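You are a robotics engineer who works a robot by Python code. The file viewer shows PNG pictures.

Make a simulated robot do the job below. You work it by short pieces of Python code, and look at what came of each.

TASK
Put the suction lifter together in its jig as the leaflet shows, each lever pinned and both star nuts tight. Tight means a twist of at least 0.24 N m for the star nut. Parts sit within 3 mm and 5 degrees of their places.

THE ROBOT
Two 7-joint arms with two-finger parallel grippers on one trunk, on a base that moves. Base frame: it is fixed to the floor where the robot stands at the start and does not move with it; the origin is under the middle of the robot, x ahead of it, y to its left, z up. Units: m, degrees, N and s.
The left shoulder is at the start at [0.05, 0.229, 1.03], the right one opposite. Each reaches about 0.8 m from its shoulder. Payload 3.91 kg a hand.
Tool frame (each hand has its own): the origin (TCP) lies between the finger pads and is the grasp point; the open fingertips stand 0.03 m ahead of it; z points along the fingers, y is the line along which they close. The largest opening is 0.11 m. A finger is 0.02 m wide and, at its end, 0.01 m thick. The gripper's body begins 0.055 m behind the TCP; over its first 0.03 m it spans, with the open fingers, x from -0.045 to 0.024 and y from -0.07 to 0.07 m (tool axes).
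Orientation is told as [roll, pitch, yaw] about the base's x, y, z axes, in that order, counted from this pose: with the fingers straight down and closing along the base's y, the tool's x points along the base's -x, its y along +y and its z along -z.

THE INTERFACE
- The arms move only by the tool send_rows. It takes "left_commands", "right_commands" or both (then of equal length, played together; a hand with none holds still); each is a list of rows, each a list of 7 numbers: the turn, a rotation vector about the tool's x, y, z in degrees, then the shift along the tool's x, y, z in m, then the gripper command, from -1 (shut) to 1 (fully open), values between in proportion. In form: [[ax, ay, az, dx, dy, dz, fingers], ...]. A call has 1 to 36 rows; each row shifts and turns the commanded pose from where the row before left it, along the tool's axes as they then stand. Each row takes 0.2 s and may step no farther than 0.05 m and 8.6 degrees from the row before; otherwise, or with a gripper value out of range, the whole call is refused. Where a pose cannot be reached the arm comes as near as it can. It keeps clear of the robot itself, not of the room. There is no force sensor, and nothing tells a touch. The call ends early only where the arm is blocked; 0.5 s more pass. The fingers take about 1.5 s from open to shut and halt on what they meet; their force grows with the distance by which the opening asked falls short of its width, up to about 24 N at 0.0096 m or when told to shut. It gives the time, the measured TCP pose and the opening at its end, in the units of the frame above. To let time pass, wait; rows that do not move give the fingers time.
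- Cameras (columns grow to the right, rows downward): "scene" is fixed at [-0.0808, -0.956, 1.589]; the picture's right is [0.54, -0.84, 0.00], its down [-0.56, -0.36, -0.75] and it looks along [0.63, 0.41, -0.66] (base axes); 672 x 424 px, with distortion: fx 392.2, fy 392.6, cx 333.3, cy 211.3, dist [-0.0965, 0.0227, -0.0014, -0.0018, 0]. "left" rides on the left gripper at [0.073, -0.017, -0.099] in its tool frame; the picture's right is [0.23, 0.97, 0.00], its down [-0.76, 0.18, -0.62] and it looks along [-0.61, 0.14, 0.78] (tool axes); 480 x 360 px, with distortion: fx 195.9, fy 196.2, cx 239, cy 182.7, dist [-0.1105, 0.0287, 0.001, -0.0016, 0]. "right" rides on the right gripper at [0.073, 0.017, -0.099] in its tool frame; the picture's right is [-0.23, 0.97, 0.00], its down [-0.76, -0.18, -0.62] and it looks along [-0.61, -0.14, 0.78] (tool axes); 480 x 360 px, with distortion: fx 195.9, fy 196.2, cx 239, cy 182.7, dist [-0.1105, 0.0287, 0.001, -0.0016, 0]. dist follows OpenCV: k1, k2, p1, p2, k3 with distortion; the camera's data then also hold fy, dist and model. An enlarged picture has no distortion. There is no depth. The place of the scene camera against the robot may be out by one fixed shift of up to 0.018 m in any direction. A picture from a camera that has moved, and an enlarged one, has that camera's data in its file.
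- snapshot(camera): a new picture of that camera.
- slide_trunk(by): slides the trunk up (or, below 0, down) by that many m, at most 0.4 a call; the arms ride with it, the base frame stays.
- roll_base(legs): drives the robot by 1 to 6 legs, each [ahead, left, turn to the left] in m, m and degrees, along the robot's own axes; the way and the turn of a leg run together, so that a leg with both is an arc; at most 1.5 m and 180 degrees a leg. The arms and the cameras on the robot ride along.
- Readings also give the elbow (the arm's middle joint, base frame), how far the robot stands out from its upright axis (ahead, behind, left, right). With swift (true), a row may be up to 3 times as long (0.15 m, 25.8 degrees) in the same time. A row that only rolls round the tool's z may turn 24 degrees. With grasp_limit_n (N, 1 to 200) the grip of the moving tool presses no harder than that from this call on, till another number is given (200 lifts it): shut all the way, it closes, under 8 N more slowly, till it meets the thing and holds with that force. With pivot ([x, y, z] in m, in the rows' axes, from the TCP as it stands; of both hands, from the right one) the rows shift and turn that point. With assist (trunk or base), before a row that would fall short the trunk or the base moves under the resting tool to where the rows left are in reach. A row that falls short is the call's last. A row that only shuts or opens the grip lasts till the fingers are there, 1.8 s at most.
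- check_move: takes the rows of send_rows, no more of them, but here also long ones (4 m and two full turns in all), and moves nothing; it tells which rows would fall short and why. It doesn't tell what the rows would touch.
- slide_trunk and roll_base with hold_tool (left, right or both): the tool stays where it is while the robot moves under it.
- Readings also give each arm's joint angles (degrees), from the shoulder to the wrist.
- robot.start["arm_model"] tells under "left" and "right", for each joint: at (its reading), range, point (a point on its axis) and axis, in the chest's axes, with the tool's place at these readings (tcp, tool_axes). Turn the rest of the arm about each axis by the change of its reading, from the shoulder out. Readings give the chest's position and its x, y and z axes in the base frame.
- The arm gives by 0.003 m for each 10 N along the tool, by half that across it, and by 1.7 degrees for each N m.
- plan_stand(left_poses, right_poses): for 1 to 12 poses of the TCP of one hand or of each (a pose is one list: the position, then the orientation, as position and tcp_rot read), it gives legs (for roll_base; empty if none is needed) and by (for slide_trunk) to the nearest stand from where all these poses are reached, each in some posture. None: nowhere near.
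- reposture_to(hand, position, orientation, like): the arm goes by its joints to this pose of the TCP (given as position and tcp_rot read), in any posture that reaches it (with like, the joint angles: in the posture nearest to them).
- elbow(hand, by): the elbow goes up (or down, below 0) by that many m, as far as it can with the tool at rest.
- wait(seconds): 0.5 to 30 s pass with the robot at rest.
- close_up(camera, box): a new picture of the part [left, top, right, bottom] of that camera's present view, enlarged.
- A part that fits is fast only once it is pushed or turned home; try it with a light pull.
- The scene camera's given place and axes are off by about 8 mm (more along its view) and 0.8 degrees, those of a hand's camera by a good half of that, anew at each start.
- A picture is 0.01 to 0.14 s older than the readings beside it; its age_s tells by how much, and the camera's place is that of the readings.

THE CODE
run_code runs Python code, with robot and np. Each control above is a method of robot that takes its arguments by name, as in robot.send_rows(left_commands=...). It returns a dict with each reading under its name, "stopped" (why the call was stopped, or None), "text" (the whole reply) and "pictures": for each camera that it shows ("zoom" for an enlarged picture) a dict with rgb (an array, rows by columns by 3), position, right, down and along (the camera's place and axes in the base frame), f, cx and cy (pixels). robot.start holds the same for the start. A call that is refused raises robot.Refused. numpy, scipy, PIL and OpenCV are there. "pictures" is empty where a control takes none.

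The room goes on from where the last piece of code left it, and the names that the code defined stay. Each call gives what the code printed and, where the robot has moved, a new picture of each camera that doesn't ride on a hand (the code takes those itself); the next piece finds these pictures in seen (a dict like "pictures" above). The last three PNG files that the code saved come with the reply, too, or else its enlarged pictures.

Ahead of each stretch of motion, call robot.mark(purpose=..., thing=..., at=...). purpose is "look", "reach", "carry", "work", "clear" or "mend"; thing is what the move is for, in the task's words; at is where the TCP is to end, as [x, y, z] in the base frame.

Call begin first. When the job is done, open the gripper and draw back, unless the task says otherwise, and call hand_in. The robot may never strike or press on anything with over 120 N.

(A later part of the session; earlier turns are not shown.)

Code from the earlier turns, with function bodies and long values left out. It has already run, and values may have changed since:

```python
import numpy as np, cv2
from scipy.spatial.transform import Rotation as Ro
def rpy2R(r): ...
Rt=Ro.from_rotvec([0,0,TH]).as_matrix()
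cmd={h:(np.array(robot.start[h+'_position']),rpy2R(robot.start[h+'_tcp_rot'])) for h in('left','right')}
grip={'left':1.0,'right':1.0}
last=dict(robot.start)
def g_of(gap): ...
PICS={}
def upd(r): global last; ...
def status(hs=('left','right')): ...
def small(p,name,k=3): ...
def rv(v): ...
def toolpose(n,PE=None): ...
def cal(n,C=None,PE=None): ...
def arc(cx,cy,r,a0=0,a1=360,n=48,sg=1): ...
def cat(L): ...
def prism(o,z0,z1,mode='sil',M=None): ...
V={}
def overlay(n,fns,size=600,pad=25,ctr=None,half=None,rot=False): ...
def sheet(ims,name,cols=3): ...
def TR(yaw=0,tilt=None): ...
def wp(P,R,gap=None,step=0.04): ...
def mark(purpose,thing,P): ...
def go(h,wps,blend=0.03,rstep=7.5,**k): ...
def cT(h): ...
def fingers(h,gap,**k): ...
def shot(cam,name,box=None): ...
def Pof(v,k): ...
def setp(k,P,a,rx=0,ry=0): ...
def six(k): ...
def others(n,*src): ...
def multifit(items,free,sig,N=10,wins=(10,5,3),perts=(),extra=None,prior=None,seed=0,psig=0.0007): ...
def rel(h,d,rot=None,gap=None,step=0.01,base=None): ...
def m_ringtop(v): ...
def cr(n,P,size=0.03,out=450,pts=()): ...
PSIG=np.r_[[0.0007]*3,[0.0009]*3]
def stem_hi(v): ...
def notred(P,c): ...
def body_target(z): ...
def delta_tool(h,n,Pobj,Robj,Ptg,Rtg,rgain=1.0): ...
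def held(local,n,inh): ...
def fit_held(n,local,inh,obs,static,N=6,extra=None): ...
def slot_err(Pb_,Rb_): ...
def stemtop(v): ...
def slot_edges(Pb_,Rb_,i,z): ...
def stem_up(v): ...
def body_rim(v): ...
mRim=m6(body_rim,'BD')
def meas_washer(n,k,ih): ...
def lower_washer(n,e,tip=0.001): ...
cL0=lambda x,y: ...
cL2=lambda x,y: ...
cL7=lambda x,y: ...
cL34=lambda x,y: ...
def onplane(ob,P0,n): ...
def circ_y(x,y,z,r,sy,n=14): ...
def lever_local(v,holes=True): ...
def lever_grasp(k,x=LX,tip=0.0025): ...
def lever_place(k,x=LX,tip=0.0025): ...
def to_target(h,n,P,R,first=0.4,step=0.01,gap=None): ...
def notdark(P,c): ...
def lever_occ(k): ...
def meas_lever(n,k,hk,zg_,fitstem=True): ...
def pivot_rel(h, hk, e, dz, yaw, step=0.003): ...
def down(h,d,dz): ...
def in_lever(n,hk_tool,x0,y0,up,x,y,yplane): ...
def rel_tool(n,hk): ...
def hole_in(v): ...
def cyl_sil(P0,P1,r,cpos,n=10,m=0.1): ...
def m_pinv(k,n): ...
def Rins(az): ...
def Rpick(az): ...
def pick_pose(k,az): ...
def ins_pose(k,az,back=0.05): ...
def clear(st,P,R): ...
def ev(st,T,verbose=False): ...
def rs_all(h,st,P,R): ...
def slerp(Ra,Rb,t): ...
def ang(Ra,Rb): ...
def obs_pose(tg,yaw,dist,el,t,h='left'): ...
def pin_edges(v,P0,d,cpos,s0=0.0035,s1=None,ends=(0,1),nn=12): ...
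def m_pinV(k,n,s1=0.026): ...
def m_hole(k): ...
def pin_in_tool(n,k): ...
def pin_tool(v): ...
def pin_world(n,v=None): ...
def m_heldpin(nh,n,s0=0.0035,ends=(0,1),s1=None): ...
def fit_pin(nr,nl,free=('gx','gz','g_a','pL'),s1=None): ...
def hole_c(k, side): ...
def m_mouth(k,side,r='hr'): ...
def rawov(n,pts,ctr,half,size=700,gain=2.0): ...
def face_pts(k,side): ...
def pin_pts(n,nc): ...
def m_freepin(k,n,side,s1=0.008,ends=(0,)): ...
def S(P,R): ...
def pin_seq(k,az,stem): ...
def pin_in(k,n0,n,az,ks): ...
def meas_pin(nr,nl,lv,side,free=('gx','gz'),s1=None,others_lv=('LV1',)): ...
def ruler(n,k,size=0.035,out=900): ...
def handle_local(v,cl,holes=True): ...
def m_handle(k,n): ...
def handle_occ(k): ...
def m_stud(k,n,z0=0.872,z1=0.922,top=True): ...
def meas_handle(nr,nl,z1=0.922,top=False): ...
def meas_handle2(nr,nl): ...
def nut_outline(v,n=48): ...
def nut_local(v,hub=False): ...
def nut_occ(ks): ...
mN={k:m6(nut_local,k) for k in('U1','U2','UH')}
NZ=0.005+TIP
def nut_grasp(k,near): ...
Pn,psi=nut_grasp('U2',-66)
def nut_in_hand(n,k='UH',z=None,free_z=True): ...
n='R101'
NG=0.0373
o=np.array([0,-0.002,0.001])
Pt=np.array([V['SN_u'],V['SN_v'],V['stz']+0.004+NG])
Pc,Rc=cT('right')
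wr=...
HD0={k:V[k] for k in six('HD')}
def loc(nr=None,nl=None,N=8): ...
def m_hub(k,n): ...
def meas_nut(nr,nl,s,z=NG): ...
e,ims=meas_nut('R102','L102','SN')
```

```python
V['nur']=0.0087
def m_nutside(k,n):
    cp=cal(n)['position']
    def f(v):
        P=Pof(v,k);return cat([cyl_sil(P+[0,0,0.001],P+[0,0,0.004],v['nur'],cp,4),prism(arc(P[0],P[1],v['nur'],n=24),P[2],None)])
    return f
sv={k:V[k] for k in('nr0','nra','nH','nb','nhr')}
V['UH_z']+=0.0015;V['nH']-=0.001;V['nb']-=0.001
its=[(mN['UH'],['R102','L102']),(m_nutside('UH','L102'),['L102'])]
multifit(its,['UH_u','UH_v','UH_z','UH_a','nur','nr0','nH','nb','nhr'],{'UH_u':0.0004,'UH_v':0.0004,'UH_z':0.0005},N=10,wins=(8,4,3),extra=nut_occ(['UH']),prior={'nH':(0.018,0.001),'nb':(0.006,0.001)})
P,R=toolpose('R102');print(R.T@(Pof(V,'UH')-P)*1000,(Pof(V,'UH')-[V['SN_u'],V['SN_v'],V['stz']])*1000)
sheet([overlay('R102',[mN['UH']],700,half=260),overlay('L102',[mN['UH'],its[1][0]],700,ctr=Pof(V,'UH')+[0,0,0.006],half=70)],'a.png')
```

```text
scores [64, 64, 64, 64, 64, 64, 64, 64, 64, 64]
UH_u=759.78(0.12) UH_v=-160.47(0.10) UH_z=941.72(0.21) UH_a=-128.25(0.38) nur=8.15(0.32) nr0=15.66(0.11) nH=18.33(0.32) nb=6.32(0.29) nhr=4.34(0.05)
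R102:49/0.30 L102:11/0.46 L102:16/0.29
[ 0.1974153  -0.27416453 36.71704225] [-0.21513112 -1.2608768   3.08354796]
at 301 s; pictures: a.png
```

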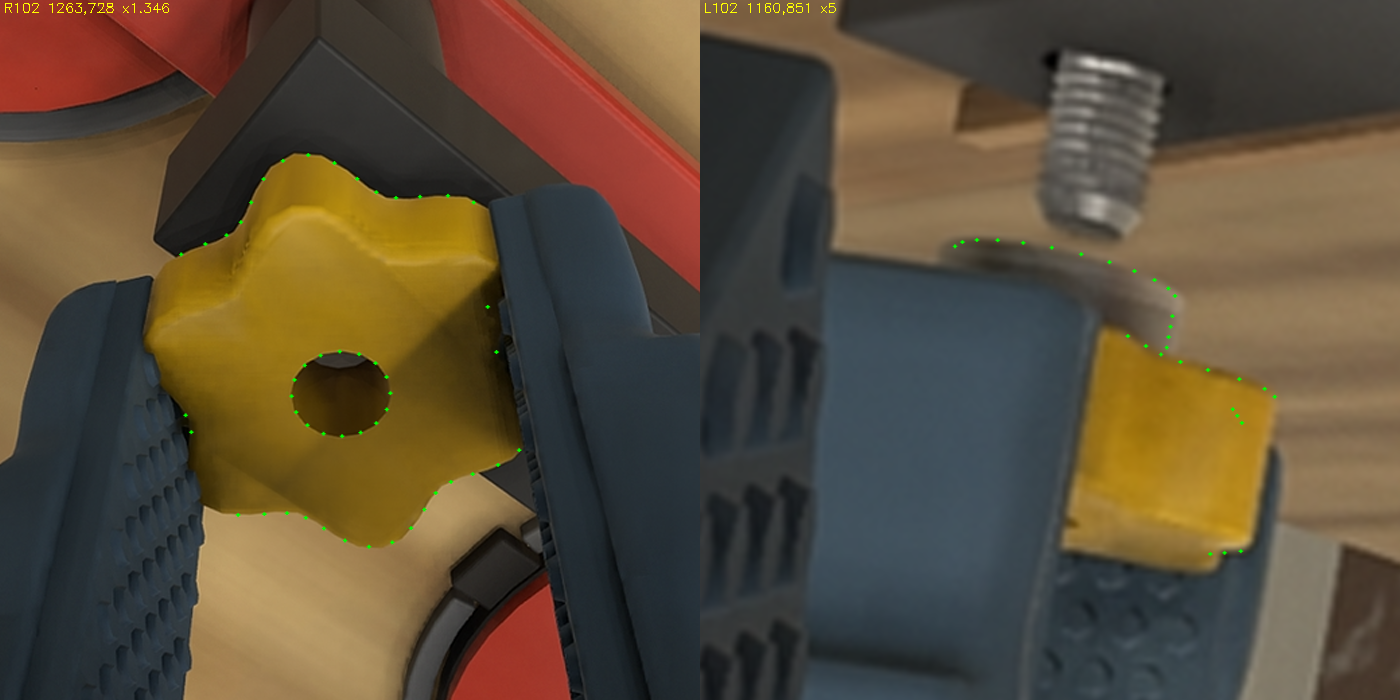

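```python
NG=0.0367;V['nur']=0.0087
rot=[-0.1,-0.2,0]
P,R=toolpose('R102');rot=np.degrees(np.cross(R[:,2],[0,0,-1.]))*0.7;print(rot)
sh=np.cross(np.radians(rot),[0,0,-NG]);d=np.array([0.0002,0.0012,0])-sh;print(sh)
go('right',[rel('right',d+[0,0,-0.0015],rot,step=0.002),rel('right',d+[0,0,-0.0046],rot,step=0.0016)],blend=0.0005)
def meas_nut(nr,nl,s,z=None):
    z=NG if z is None else z
    P,R=toolpose(nr);setp('UH',P+R@[0,0,z],np.arctan2(R[1,0],R[0,0]));others(nl,nr);loc(nr,nl)
    g,a=nut_in_hand(nr,z=z);e=Pof(V,'UH')-[V[s+'_u'],V[s+'_v'],V['stz']];P,R=toolpose(nr)
    print('foot - stud top mm',(e*1000).round(2),'TCP-axis - stud',((P+R@[0,0,0.03])[:2]-[V[s+'_u'],V[s+'_v']]).round(5)*1000,'tilt',np.degrees(R[:2,2]).round(2))
    pts=np.r_[m_hub('UH',nl)(V)[0][::2],m_stud(s,nl,z0=0.928,z1=0.936)(V)[0][::3]]
    return e,[overlay(nr,[mN['UH']],600,half=260),rawov(nl,pts,[V[s+'_u'],V[s+'_v'],0.940],70 if s=='SN' else 100,600,1.6)]
shot('right','R103');shot('left','L103')
e,ims=meas_nut('R103','L103','SN');sheet(ims,'a.png')
```

```text
[-0.12594201 -0.20860756 -0.        ]
[ 1.33620618e-04 -8.06703719e-05  0.00000000e+00]
right T [ 0.7605 -0.1577  0.9756] [-0.2  0.  51.7] gap 0.0298 | read-cmd mm [ 0.5 -1.8  1.3] [ 0.    0.05 -0.3 ] q [109.1, 25.1, -89.1, 96.3, -71.9, 97.1, -136.5]
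t 301.7 stand (np.float64(0.3359), np.float64(-0.2694), np.float64(22.9), -0.0018) stopped None
scores [119, 119, 119, 119, 119, 116, 119, 119]
{'R103': [0.4, -0.6, -0.6]}
R103:121/0.62 R103:55/0.89 R103:42/1.72
scores [239, 238, 238, 239, 240, 243, 238, 238]
{'L103': [-0.3, 0.8, -0.8]}
L103:142/0.63 L103:56/0.87 L103:156/0.35
scores [42, 42, 40, 42, 40, 42, 42, 41]
UH_u=759.65(0.14) UH_v=-158.50(0.13) UH_a=-128.11(0.36) UH_z=938.16(0.31)
R103:49/0.21
nut foot in tool mm [ 0.21 -0.13 36.71] turn 0.1
foot - stud top mm [-0.35  0.71 -0.48] TCP-axis - stud [-0.34  0.97] tilt [ 0.15 -0.1 ]
at 302 s; pictures: scene, a.png
```

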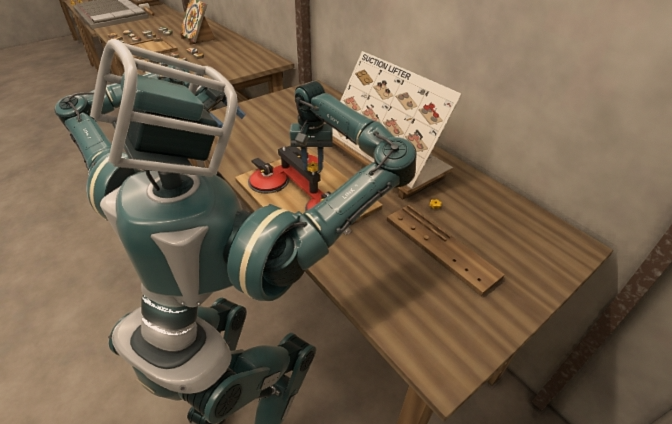

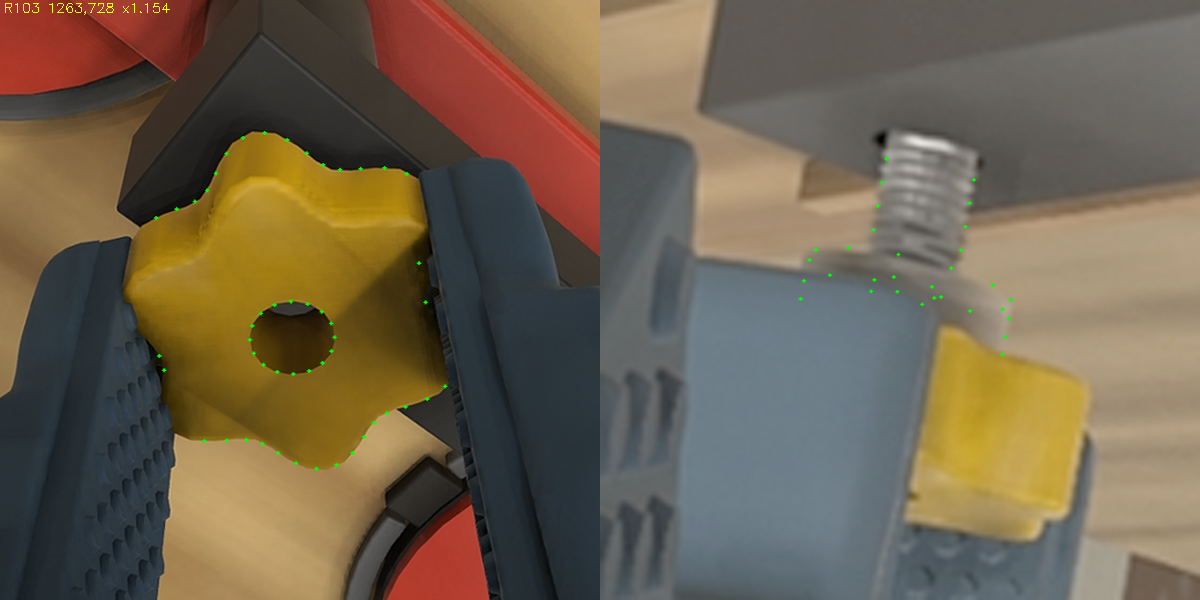

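```python
go('right',[rel('right',[0.0003,-0.0006,-0.001],step=0.0015),rel('right',[0.0003,-0.0006,-0.0032],step=0.0012)],blend=0.0005)
shot('right','R104');shot('left','L104')
e,ims=meas_nut('R104','L104','SN');sheet(ims,'a.png')
```

```text
right T [ 0.76   -0.1596  0.972 ] [-0.2  0.  51.7] gap 0.0298 | read-cmd mm [-0.4 -3.1  0.9] [ 0.    0.05 -0.3 ] q [108.8, 25.4, -89.2, 96.7, -72.2, 96.8, -136.5]
t 302.6 stand (np.float64(0.3359), np.float64(-0.2694), np.float64(22.9), -0.0018) stopped None
scores [118, 119, 118, 118, 119, 103, 118, 118]
{'R104': [0.4, -0.2, -0.1]}
R104:123/0.72 R104:55/0.87 R104:42/1.50
scores [235, 235, 234, 236, 238, 240, 235, 235]
{'L104': [-0.2, 0.7, -0.8]}
L104:140/0.60 L104:56/0.89 L104:155/0.36
scores [42, 42, 40, 41, 39, 42, 41, 40]
UH_u=759.86(0.14) UH_v=-159.57(0.13) UH_a=-128.09(0.36) UH_z=934.83(0.31)
R104:49/0.23
nut foot in tool mm [ 0.2  -0.13 36.7 ] turn 0.1
foot - stud top mm [-0.13 -0.35 -3.8 ] TCP-axis - stud [-0.13 -0.1 ] tilt [ 0.11 -0.12]
at 303 s; pictures: scene, a.png
```

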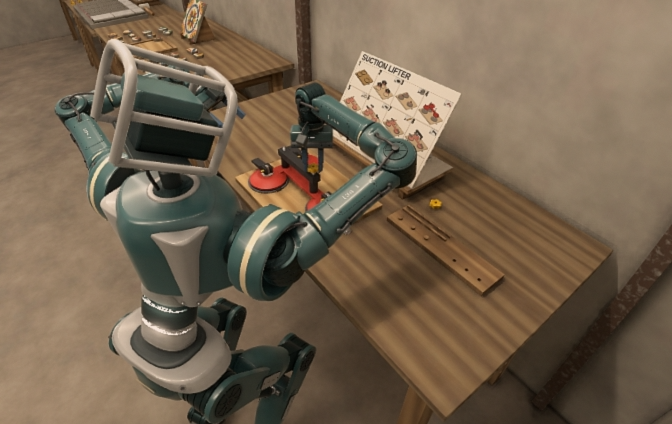

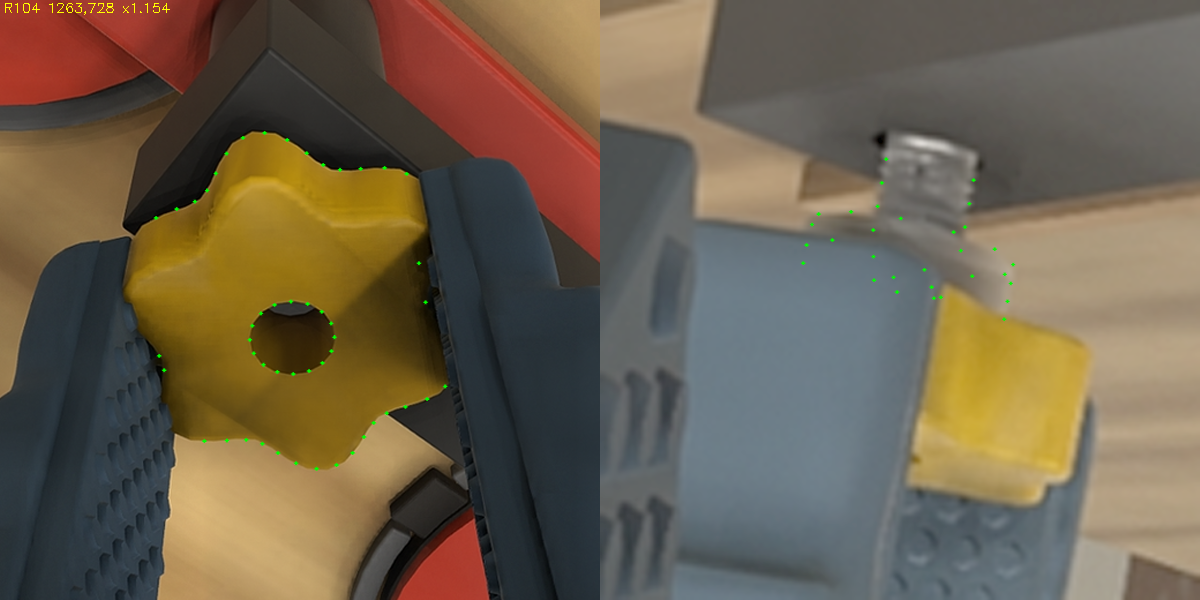

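```python
go('right',[rel('right',[0.0,0.0,-0.0025],step=0.00125)])
shot('right','R105');shot('left','L105')
e,ims=meas_nut('R105','L105','SN');sheet(ims,'a.png')
```

```text
right T [ 0.7599 -0.1586  0.9693] [-0.1  0.  51.9] gap 0.0298 | read-cmd mm [-0.5 -2.   0.7] [ 0.06  0.13 -0.1 ] q [108.5, 25.5, -89.3, 96.9, -72.4, 96.5, -136.4]
t 303.3 stand (np.float64(0.336), np.float64(-0.2694), np.float64(22.9), -0.0018) stopped None
scores [115, 115, 115, 115, 115, 45, 115, 115]
{'R105': [0.8, -0.3, -0.2]}
R105:117/0.59 R105:54/0.80 R105:42/1.52
scores [223, 223, 223, 223, 223, 225, 223, 223]
{'L105': [-0.1, 0.7, -0.9]}
L105:142/0.74 L105:56/0.95 L105:154/0.40
scores [41, 41, 39, 41, 39, 41, 41, 40]
UH_u=760.08(0.14) UH_v=-159.43(0.13) UH_a=-128.22(0.37) UH_z=931.48(0.31)
R105:49/0.24
nut foot in tool mm [ 0.2  -0.18 36.69] turn -0.0
foot - stud top mm [ 0.09 -0.22 -7.15] TCP-axis - stud [0.07 0.05] tilt [-0.04 -0.04]
at 303 s; pictures: scene, a.png
```

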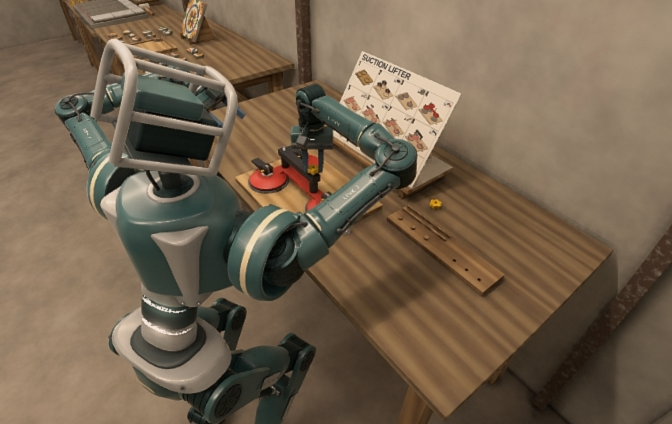

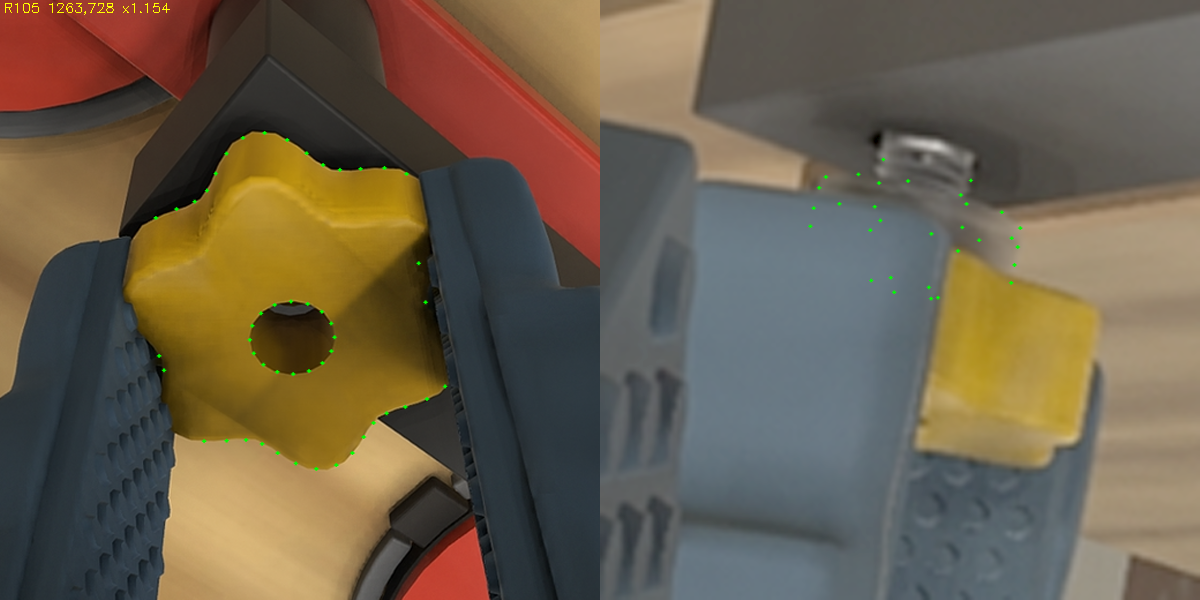

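```python
go('right',[rel('right',[0.0,0.0,-0.0025],step=0.00125)])
shot('right','R106');shot('left','L106')
e,ims=meas_nut('R106','L106','SN');sheet(ims,'a.png')
```

```text
right T [ 0.7598 -0.1586  0.9693] [-0.2  0.  51.9] gap 0.0298 | read-cmd mm [-0.6 -2.1  3.2] [ 0.    0.05 -0.1 ] q [108.4, 25.5, -89.3, 96.9, -72.5, 96.5, -136.4]
t 303.8 stand (np.float64(0.336), np.float64(-0.2694), np.float64(22.9), -0.0017) stopped None
scores [111, 111, 111, 110, 110, 38, 111, 110]
{'R106': [0.9, -0.1, -0.2]}
R106:117/0.76 R106:54/0.85 R106:38/1.51
scores [224, 224, 224, 224, 224, 223, 224, 224]
{'L106': [-0.0, 0.6, -1.0]}
L106:140/0.97 L106:57/0.60 L106:152/0.35
scores [41, 41, 39, 41, 39, 41, 41, 41]
UH_u=760.14(0.14) UH_v=-159.28(0.13) UH_a=-128.20(0.37) UH_z=931.51(0.31)
R106:49/0.23
nut foot in tool mm [ 0.19 -0.17 36.7 ] turn -0.0
foot - stud top mm [ 0.15 -0.07 -7.12] TCP-axis - stud [0.14 0.2 ] tilt [-0.   -0.07]
at 304 s; pictures: scene, a.png
```

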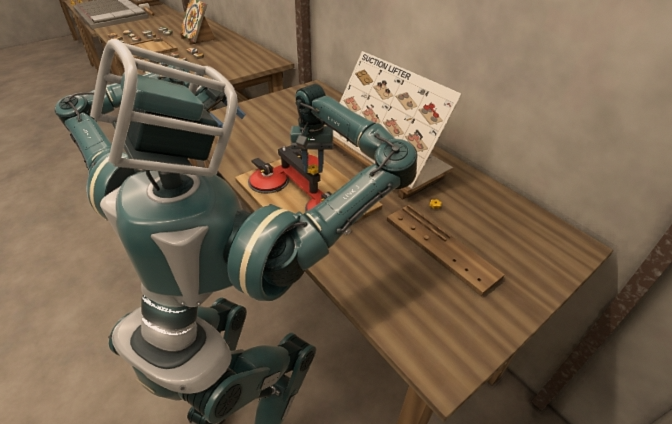

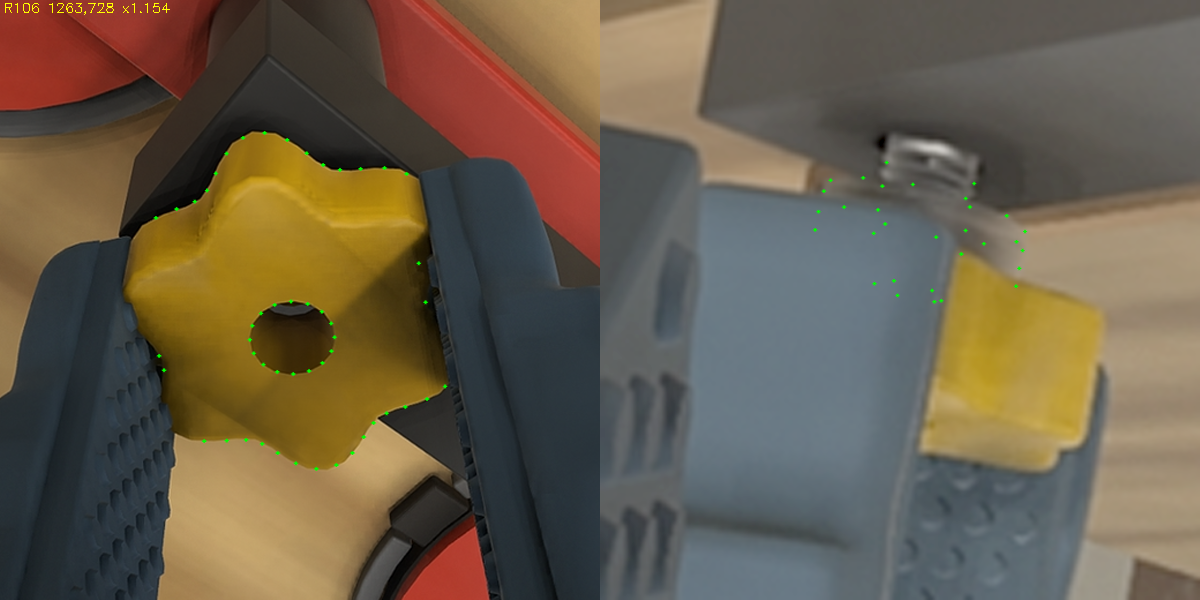

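```python
def rollz(deg,step=24,g=None,h='right',pre=(),**k):
    n=int(np.ceil(abs(deg)/step-1e-9));g=grip[h] if g is None else g
    rows=list(pre)+[[0,0,deg/n,0,0,0,g]]*n
    t=robot.check_move(**{h+'_commands':rows})['text']
    if 'every row is in reach' not in t: raise RuntimeError(t)
    r=robot.send_rows(**{h+'_commands':rows},**k);upd(r)
    P,R=cmd[h]
    for row in rows: P=P+R@np.array(row[3:6]);R=R@rv(np.radians(row[:3]))
    cmd[h]=(P,R);grip[h]=g
    if r['stopped']: print('STOPPED',r['stopped'])
    status((h,));return r
mark('work','star nut',[V['SN_u'],V['SN_v'],0.9266+NG])
rollz(288,18)
shot('right','R107');shot('left','L107')
e,ims=meas_nut('R107','L107','SN');sheet(ims,'a.png')
```

```text
right T [ 0.7594 -0.1586  0.9674] [  0.    0.  123.6] gap 0.0298 | read-cmd mm [-1.  -2.1  1.3] [ 0.13  0.21 -0.4 ] q [138.0, 16.0, -127.8, 97.1, -44.0, 70.5, 136.0]
t 307.5 stand (np.float64(0.336), np.float64(-0.2694), np.float64(22.9), -0.002) stopped None
scores [95, 95, 95, 95, 95, 42, 95, 95]
{'R107': [0.3, -0.2, 0.1]}
R107:96/0.79 R107:44/0.51 R107:29/2.03
scores [226, 226, 226, 226, 226, 227, 226, 226]
{'L107': [-0.2, 0.6, -0.8]}
L107:138/0.77 L107:57/0.88 L107:153/0.38
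scores [43, 42, 40, 42, 40, 43, 42, 42]
UH_u=759.93(0.09) UH_v=-159.40(0.17) UH_a=-56.31(0.36) UH_z=930.86(0.30)
R107:49/0.23
nut foot in tool mm [ 0.24 -0.16 36.61] turn 0.1
foot - stud top mm [-0.07 -0.19 -7.77] TCP-axis - stud [-0.33 -0.08] tilt [ 0.03 -0.  ]
at 308 s; pictures: scene, a.png
```

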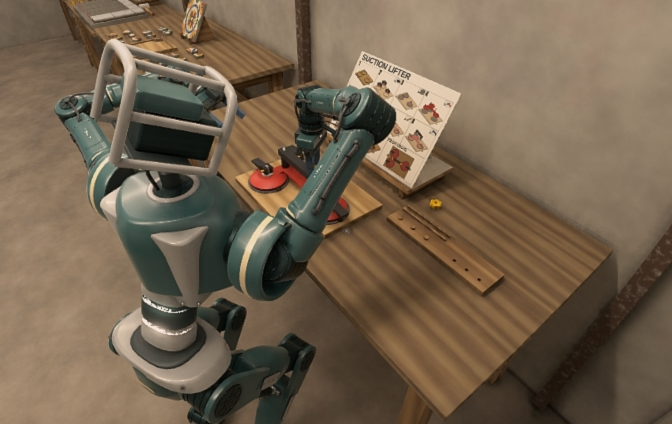

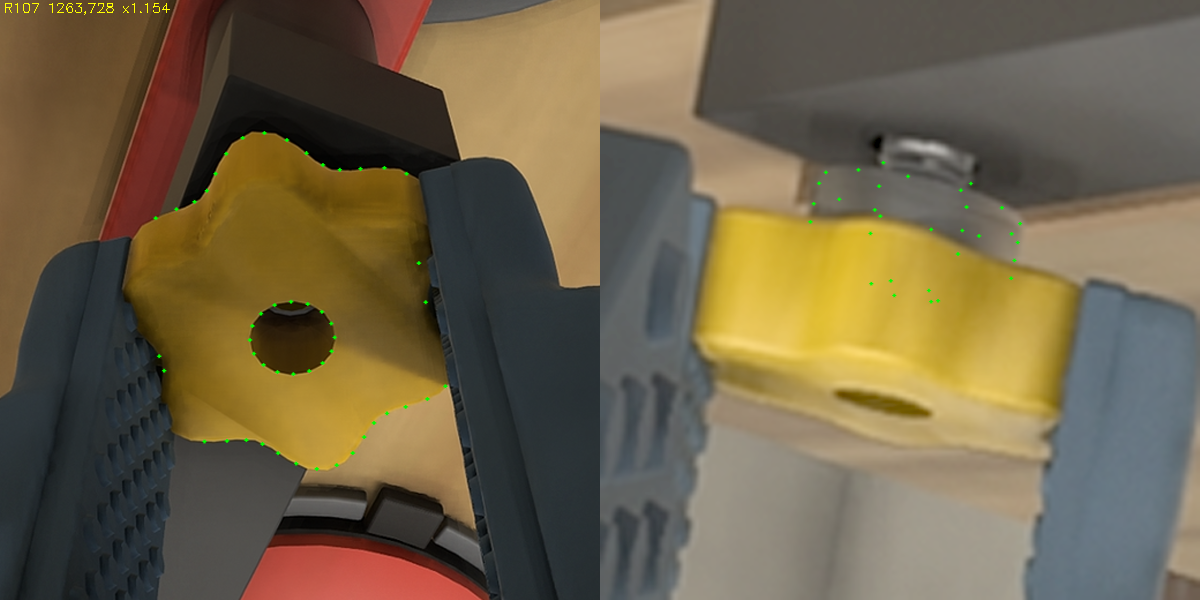

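```python
def nut_height(nl,s,nr=None):
    its=[(mN['UH'],[nl]),(m_nutside('UH',nl),[nl])]
    V['UH_u'],V['UH_v']=V[s+'_u'],V[s+'_v']
    multifit(its,['UH_z'],{'UH_z':0.0005},N=6,wins=(6,3),extra=nut_occ(['UH']))
    print('foot above handle mm',round((V['UH_z']-HD0['HD_z']-V['hH'])*1000,2))
    return overlay(nl,[f for f,_ in its],600,ctr=[V[s+'_u'],V[s+'_v'],0.937],half=70 if s=='SN' else 100)
im0=nut_height('L107','SN')
def cycle(back=300,fwd=300,dz=0.001,dxy=(0,0),step=24,**k):
    go_=g_of(0.043);n=int((back-12)//24);rest=back-24*n
    R=cmd['right'][1]@rv(np.radians([0,0,-back+rest/2]));d=R.T@(Rt@np.array([dxy[0],dxy[1],-dz]))/2
    m=int(np.ceil(rest/8.0));rows=[[0,0,0,0,0,0,go_]]+[[0,0,-24,0,0,0,go_]]*n+[[0,0,-rest/m,*(d*2/m),go_]]*m+[[0,0,0,0,0,0,-1.0]]
    return rollz(fwd,step,-1.0,pre=[[float(x) for x in r] for r in rows],**k)
cycle(dz=0.0003)
shot('right','R108');shot('left','L108')
e,ims=meas_nut('R108','L108','SN');sheet([ims[0],im0,nut_height('L108','SN')],'a.png')
```

```text
scores [55, 55, 55, 55, 55, 55]
UH_z=930.47(0.09)
L107:45/0.22 L107:20/0.25
foot above handle mm 3.9
right T [ 0.7603 -0.1584  0.9644] [0.000e+00 1.000e-01 1.237e+02] gap 0.0298 | read-cmd mm [-0.1 -1.9 -1.4] [ 0.04  0.15 -0.3 ] q [137.3, 16.4, -127.0, 97.4, -45.1, 70.7, 136.8]
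t 315.6 stand (np.float64(0.336), np.float64(-0.2694), np.float64(22.9), -0.0012) stopped None
scores [90, 90, 90, 89, 86, 51, 90, 90]
{'R108': [0.4, -0.1, 0.0]}
R108:96/0.81 R108:38/0.46 R108:23/0.97
scores [235, 236, 236, 235, 235, 235, 235, 236]
{'L108': [-0.9, -0.8, -1.1]}
L108:140/0.52 L108:54/0.54 L108:156/0.47
scores [41, 40, 38, 41, 39, 41, 40, 40]
UH_u=760.24(0.09) UH_v=-158.78(0.17) UH_a=-56.57(0.36) UH_z=930.00(0.30)
R108:49/0.36
nut foot in tool mm [ 0.4  -0.16 35.38] turn -0.2
foot - stud top mm [ 0.25  0.44 -8.63] TCP-axis - stud [-0.12  0.68] tilt [ 0.12 -0.05]
scores [53, 53, 53, 53, 53, 53]
UH_z=929.52(0.09)
L108:44/0.28 L108:20/0.42
foot above handle mm 2.96
at 316 s; pictures: scene, a.png
```

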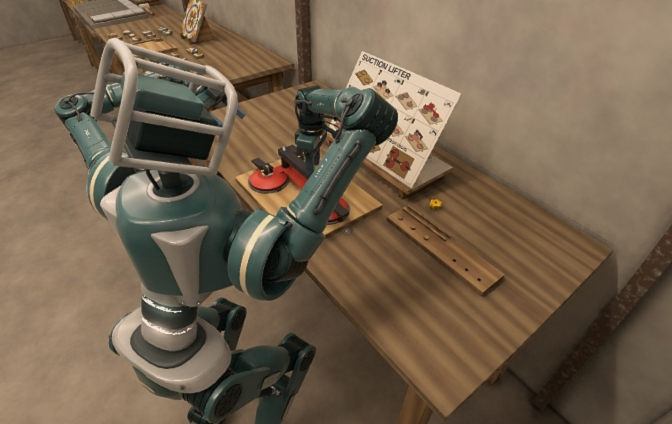

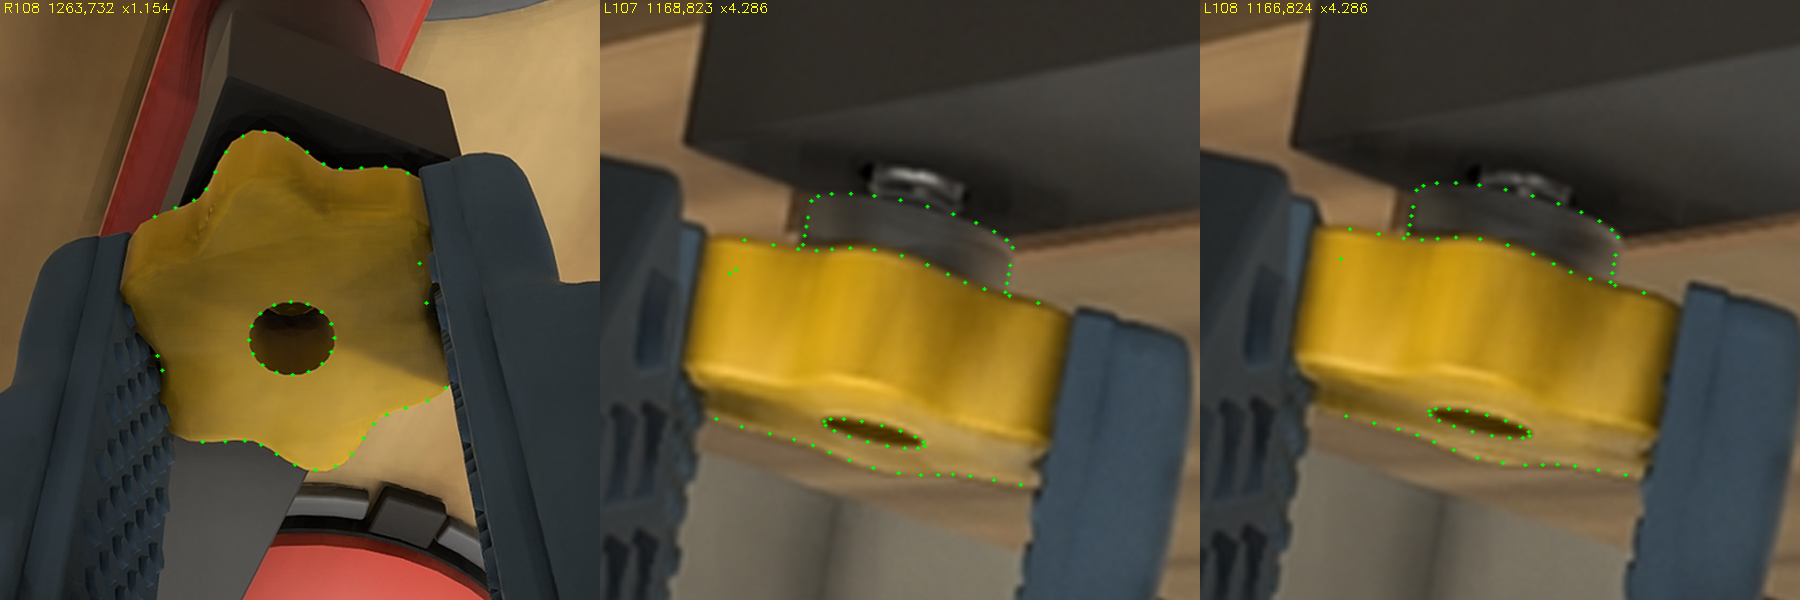

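```python
cycle(dz=0.0008)
shot('right','R109');shot('left','L109')
e,ims=meas_nut('R109','L109','SN',0.0357);a=nut_height('L109','SN')
if V['UH_z']-HD0['HD_z']-V['hH']>0.0016 and abs(last['right_finger_gap']-0.0298)<0.0006:
    cycle(dz=0.001)
    shot('right','R110');shot('left','L110')
    e,ims=meas_nut('R110','L110','SN',0.0357);sheet([ims[0],a,nut_height('L110','SN')],'a.png')
else: sheet([ims[0],a],'a.png')
```

```text
right T [ 0.7599 -0.16    0.9672] [0.00e+00 1.00e-01 1.24e+02] gap 0.0298 | read-cmd mm [-0.5 -3.4  2.2] [ 0.04  0.15 -0.  ] q [136.9, 16.9, -126.3, 97.2, -45.6, 71.4, 136.7]
t 323.1 stand (np.float64(0.3359), np.float64(-0.2694), np.float64(22.9), -0.0024) stopped None
scores [88, 89, 89, 89, 88, 75, 89, 88]
{'R109': [-0.2, 0.1, -0.0]}
R109:98/0.72 R109:42/0.72 R109:26/1.92
scores [236, 236, 236, 236, 236, 236, 236, 236]
{'L109': [-0.4, 1.1, -1.4]}
L109:141/0.50 L109:54/0.70 L109:156/0.44
scores [42, 42, 39, 42, 41, 42, 42, 42]
UH_u=759.96(0.09) UH_v=-159.30(0.17) UH_a=-56.35(0.37) UH_z=928.85(0.31)
R109:50/0.28
nut foot in tool mm [-0.35 -0.16 38.18] turn -0.3
foot - stud top mm [-0.03 -0.09 -9.79] TCP-axis - stud [ 0.02 -0.46] tilt [ 0.1  -0.06]
scores [55, 55, 55, 55, 55, 55]
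UH_z=928.34(0.09)
L109:47/0.27 L109:20/0.44
foot above handle mm 1.77
right T [ 0.76   -0.1592  0.9654] [-1.000e-01 -2.000e-01  1.238e+02] gap 0.0298 | read-cmd mm [-0.4 -2.6  1.4] [ 0.35  0.24 -0.2 ] q [135.7, 17.6, -125.1, 97.3, -47.0, 71.8, 137.8]
t 330.3 stand (np.float64(0.3359), np.float64(-0.2694), np.float64(22.9), -0.0019) stopped None
scores [81, 83, 81, 82, 82, 46, 81, 82]
{'R110': [0.5, -0.5, 0.2]}
R110:96/0.74 R110:45/0.96 R110:27/2.08
scores [244, 246, 245, 245, 245, 245, 245, 245]
{'L110': [-0.4, 1.2, -1.3]}
L110:141/0.49 L110:54/0.73 L110:155/0.34
scores [43, 41, 40, 41, 40, 42, 41, 41]
UH_u=759.94(0.09) UH_v=-159.24(0.17) UH_a=-56.36(0.37) UH_z=927.65(0.31)
R110:49/0.26
nut foot in tool mm [-0.25 -0.13 37.52] turn -0.1
foot - stud top mm [ -0.05  -0.03 -10.98] TCP-axis - stud [-0.04 -0.32] tilt [0.1  0.02]
scores [54, 54, 54, 54, 54, 54]
UH_z=927.33(0.09)
L110:47/0.22 L110:20/0.46
foot above handle mm 0.76
at 330 s; pictures: scene, a.png
```

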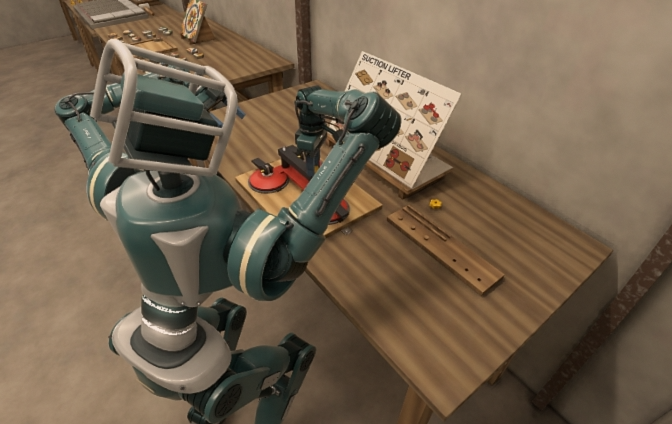

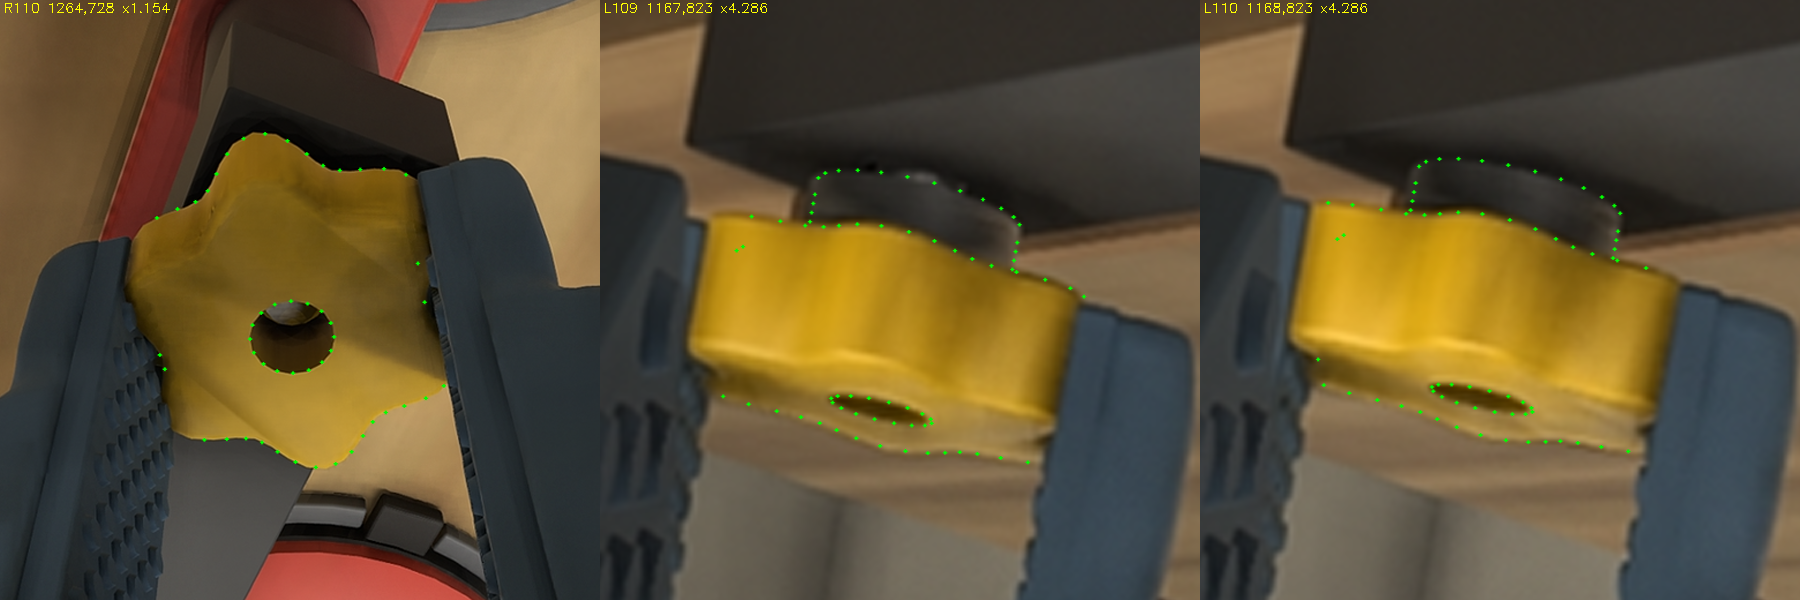

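```python
def yaw_of(R): return np.degrees(np.arctan2(R[1,0],R[0,0]))
def lag(n=None):
    Rc=cT('right')[1];Rr=Rt.T@rpy2R(last['right_tcp_rot']) if n is None else toolpose(n)[1]
    return float(np.degrees(Ro.from_matrix(Rr@Rc.T).as_rotvec()[2]))
print([round(lag(n),2) for n in('R108','R109','R110')],PSIG)
cycle(back=300,fwd=140,dz=0.0008,step=20,grasp_limit_n=14)
shot('right','R111');shot('left','L111')
e,ims=meas_nut('R111','L111','SN',0.037);print('lag',lag(),lag('R111'));sheet([ims[0],nut_height('L111','SN')],'a.png')
```

```text
[-0.34, -0.08, -0.28] [0.0007 0.0007 0.0007 0.0009 0.0009 0.0009]
right T [ 0.76   -0.1595  0.9656] [  0.1  -0.1 -76.4] gap 0.0297 | read-cmd mm [-0.3 -2.9  2.4] [ 0.05  0.09 -0.4 ] q [117.4, 24.8, -101.2, 97.4, -65.6, 88.1, -11.0]
t 336.8 stand (np.float64(0.336), np.float64(-0.2694), np.float64(22.9), -0.0015) stopped None
scores [53, 52, 53, 52, 53, 33, 53, 53]
{'R111': [0.1, 0.6, 0.1]}
R111:51/0.50 R111:10/0.99 R111:21/0.70
scores [236, 236, 235, 236, 236, 234, 236, 236]
{'L111': [-0.4, 1.1, -1.3]}
L111:141/0.53 L111:55/0.81 L111:150/0.43
scores [42, 42, 39, 42, 40, 42, 41, 41]
UH_u=760.06(0.05) UH_v=-159.31(0.18) UH_a=103.78(0.36) UH_z=927.65(0.30)
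R111:49/0.30
nut foot in tool mm [ 0.37 -0.17 38.21] turn 0.1
foot - stud top mm [  0.07  -0.1  -10.98] TCP-axis - stud [ 0.29 -0.39] tilt [ 0.16 -0.19]
lag -0.39991199503183733 -0.33719340325241964
scores [52, 52, 52, 52, 52, 52]
UH_z=926.85(0.10)
L111:47/0.33 L111:19/0.58
foot above handle mm 0.28
at 337 s; pictures: scene, a.png
```

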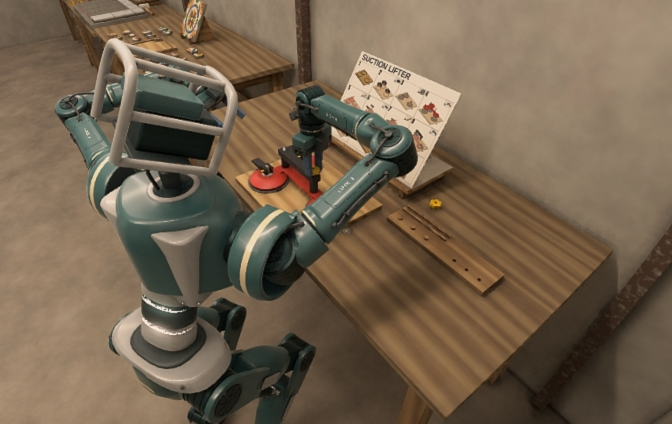

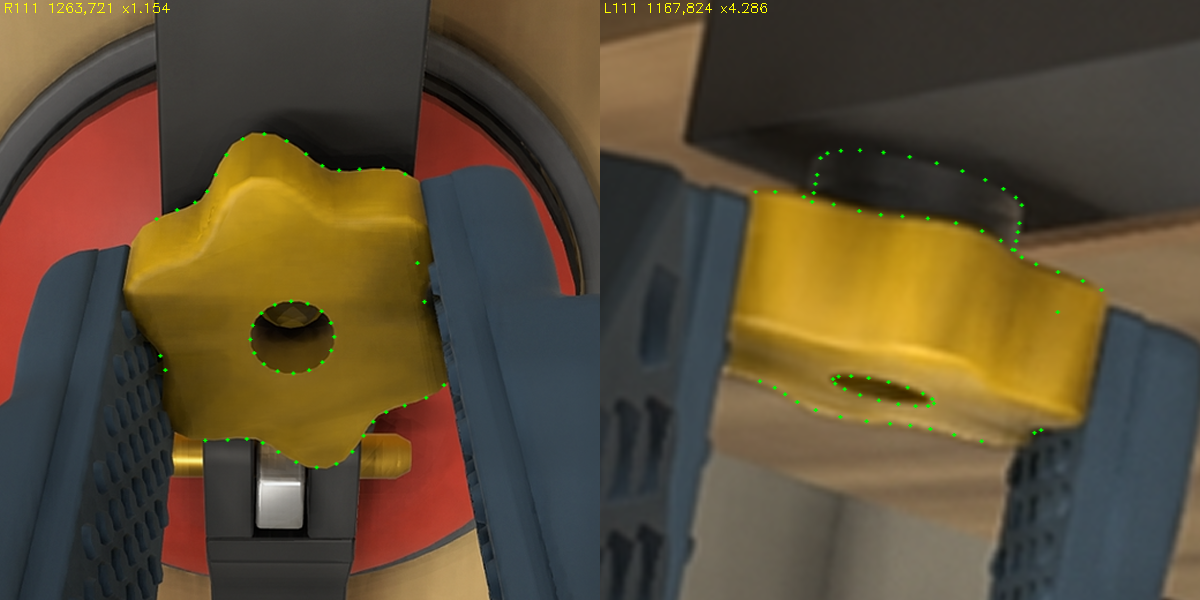

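```python
tot=0
for i in range(7):
    rollz(20,10);tot+=20
    print('   total',tot,'lag',round(lag(),2),'gap',last['right_finger_gap'])
    if lag()>0.1 or last['right_finger_gap']>0.0301: break
shot('right','R112');shot('left','L112')
e,ims=meas_nut('R112','L112','SN',0.038);print('lag',lag(),lag('R112'));sheet([ims[0],nut_height('L112','SN')],'a.png')
```

```text
right T [ 0.7599 -0.1594  0.9656] [  0.1  -0.2 -96.4] gap 0.0297 | read-cmd mm [-0.5 -2.9  2.4] [-0.08  0.13 -0.4 ] q [118.8, 24.5, -103.0, 97.2, -64.3, 86.9, 8.3]
t 337.5 stand (np.float64(0.3359), np.float64(-0.2694), np.float64(22.9), -0.0015) stopped None
   total 20 lag -0.4 gap 0.0297
right T [ 0.7597 -0.1594  0.9655] [   0.2   -0.2 -116.5] gap 0.0297 | read-cmd mm [-0.7 -2.9  2.3] [-0.14  0.12 -0.5 ] q [121.3, 23.9, -106.2, 97.2, -62.1, 84.7, 27.2]
t 338.2 stand (np.float64(0.3359), np.float64(-0.2694), np.float64(22.9), -0.0009) stopped None
   total 40 lag -0.5 gap 0.0297
right T [ 0.7596 -0.1593  0.9654] [ 0.000e+00 -1.000e-01 -1.362e+02] gap 0.0297 | read-cmd mm [-0.7 -2.8  2.2] [ 0.06  0.28 -0.2 ] q [123.0, 23.5, -108.4, 97.3, -60.6, 83.2, 46.1]
t 338.9 stand (np.float64(0.336), np.float64(-0.2694), np.float64(22.9), -0.0009) stopped None
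   total 60 lag -0.2 gap 0.0297
right T [ 0.7596 -0.1591  0.9654] [   0.2    0.  -155.7] gap 0.0297 | read-cmd mm [-0.8 -2.6  2.2] [-0.06  0.13  0.3 ] q [125.7, 22.6, -111.8, 97.2, -58.1, 80.9, 64.2]
t 339.7 stand (np.float64(0.3359), np.float64(-0.2694), np.float64(22.9), -0.0013) stopped None
   total 80 lag 0.3 gap 0.0297
scores [56, 61, 65, 64, 78, 67, 66, 63]
{'R112': [-1.2, -1.6, 0.9]}
R112:94/1.31 R112:35/0.54 R112:70/1.35
scores [223, 223, 223, 223, 223, 223, 223, 223]
{'L112': [-0.5, 1.1, -1.3]}
L112:139/0.50 L112:56/0.71 L112:136/0.39
scores [42, 41, 39, 41, 40, 42, 41, 41]
UH_u=758.28(0.18) UH_v=-160.37(0.07) UH_a=24.53(0.36) UH_z=926.91(0.31)
R112:48/0.29
nut foot in tool mm [ 0.26 -0.18 38.33] turn 0.2
foot - stud top mm [ -1.72  -1.16 -11.72] TCP-axis - stud [-1.88 -1.43] tilt [ 0.01 -0.05]
lag 0.29975664552748565 0.3695070671014252
scores [18, 17, 17, 17, 17, 18]
UH_z=926.62(0.16)
L112:14/0.43 L112:9/0.26
foot above handle mm 0.05
at 340 s; pictures: scene, a.png
```

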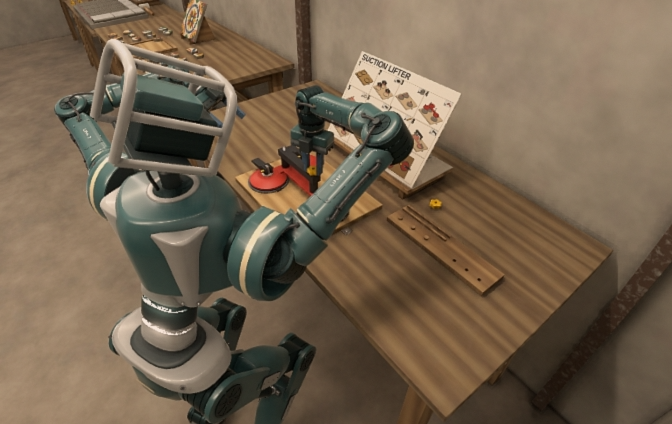

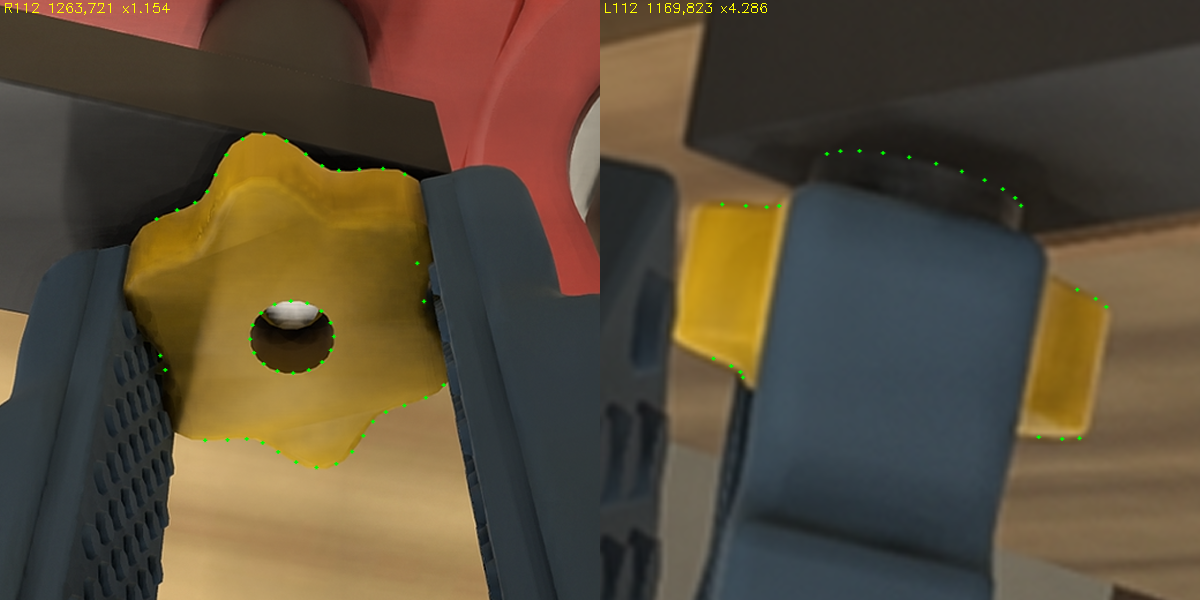

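```python
rollz(8,4);print('lag',round(lag(),2),'gap',last['right_finger_gap'])
shot('right','R113');shot('left','L113')
e,ims=meas_nut('R113','L113','SN',0.038);print('lag',lag(),lag('R113'));sheet([ims[0],overlay('R113',[m_ringtop,mRim,m_handle('HD','R113')],600,ctr=[0.76,-0.159,0.93],half=900)],'a.png')
```

```text
right T [ 0.7595 -0.159   0.9653] [ 1.00e-01 -0.00e+00 -1.64e+02] gap 0.0297 | read-cmd mm [-0.8 -2.5  2.1] [ 0.03  0.18 -0.  ] q [126.5, 22.2, -112.8, 97.2, -57.3, 80.2, 72.1]
t 340.4 stand (np.float64(0.336), np.float64(-0.2694), np.float64(22.9), -0.0013) stopped None
lag -0.0 gap 0.0297
scores [129, 129, 130, 130, 128, 105, 129, 130]
{'R113': [0.1, -0.4, 0.1]}
R113:114/0.69 R113:49/0.89 R113:100/1.18
scores [231, 231, 231, 231, 231, 231, 231, 231]
{'L113': [-0.5, 1.1, -1.3]}
L113:141/0.52 L113:55/0.64 L113:141/0.37
scores [41, 41, 39, 41, 39, 41, 41, 40]
UH_u=759.94(0.19) UH_v=-159.51(0.06) UH_a=16.10(0.37) UH_z=926.73(0.31)
R113:49/0.32
nut foot in tool mm [ 0.26 -0.18 38.31] turn 0.1
foot - stud top mm [ -0.06  -0.3  -11.9 ] TCP-axis - stud [-0.27 -0.53] tilt [ 0.06 -0.08]
lag -0.0001446983185397592 -0.04747310080275569
at 340 s; pictures: scene, a.png
```

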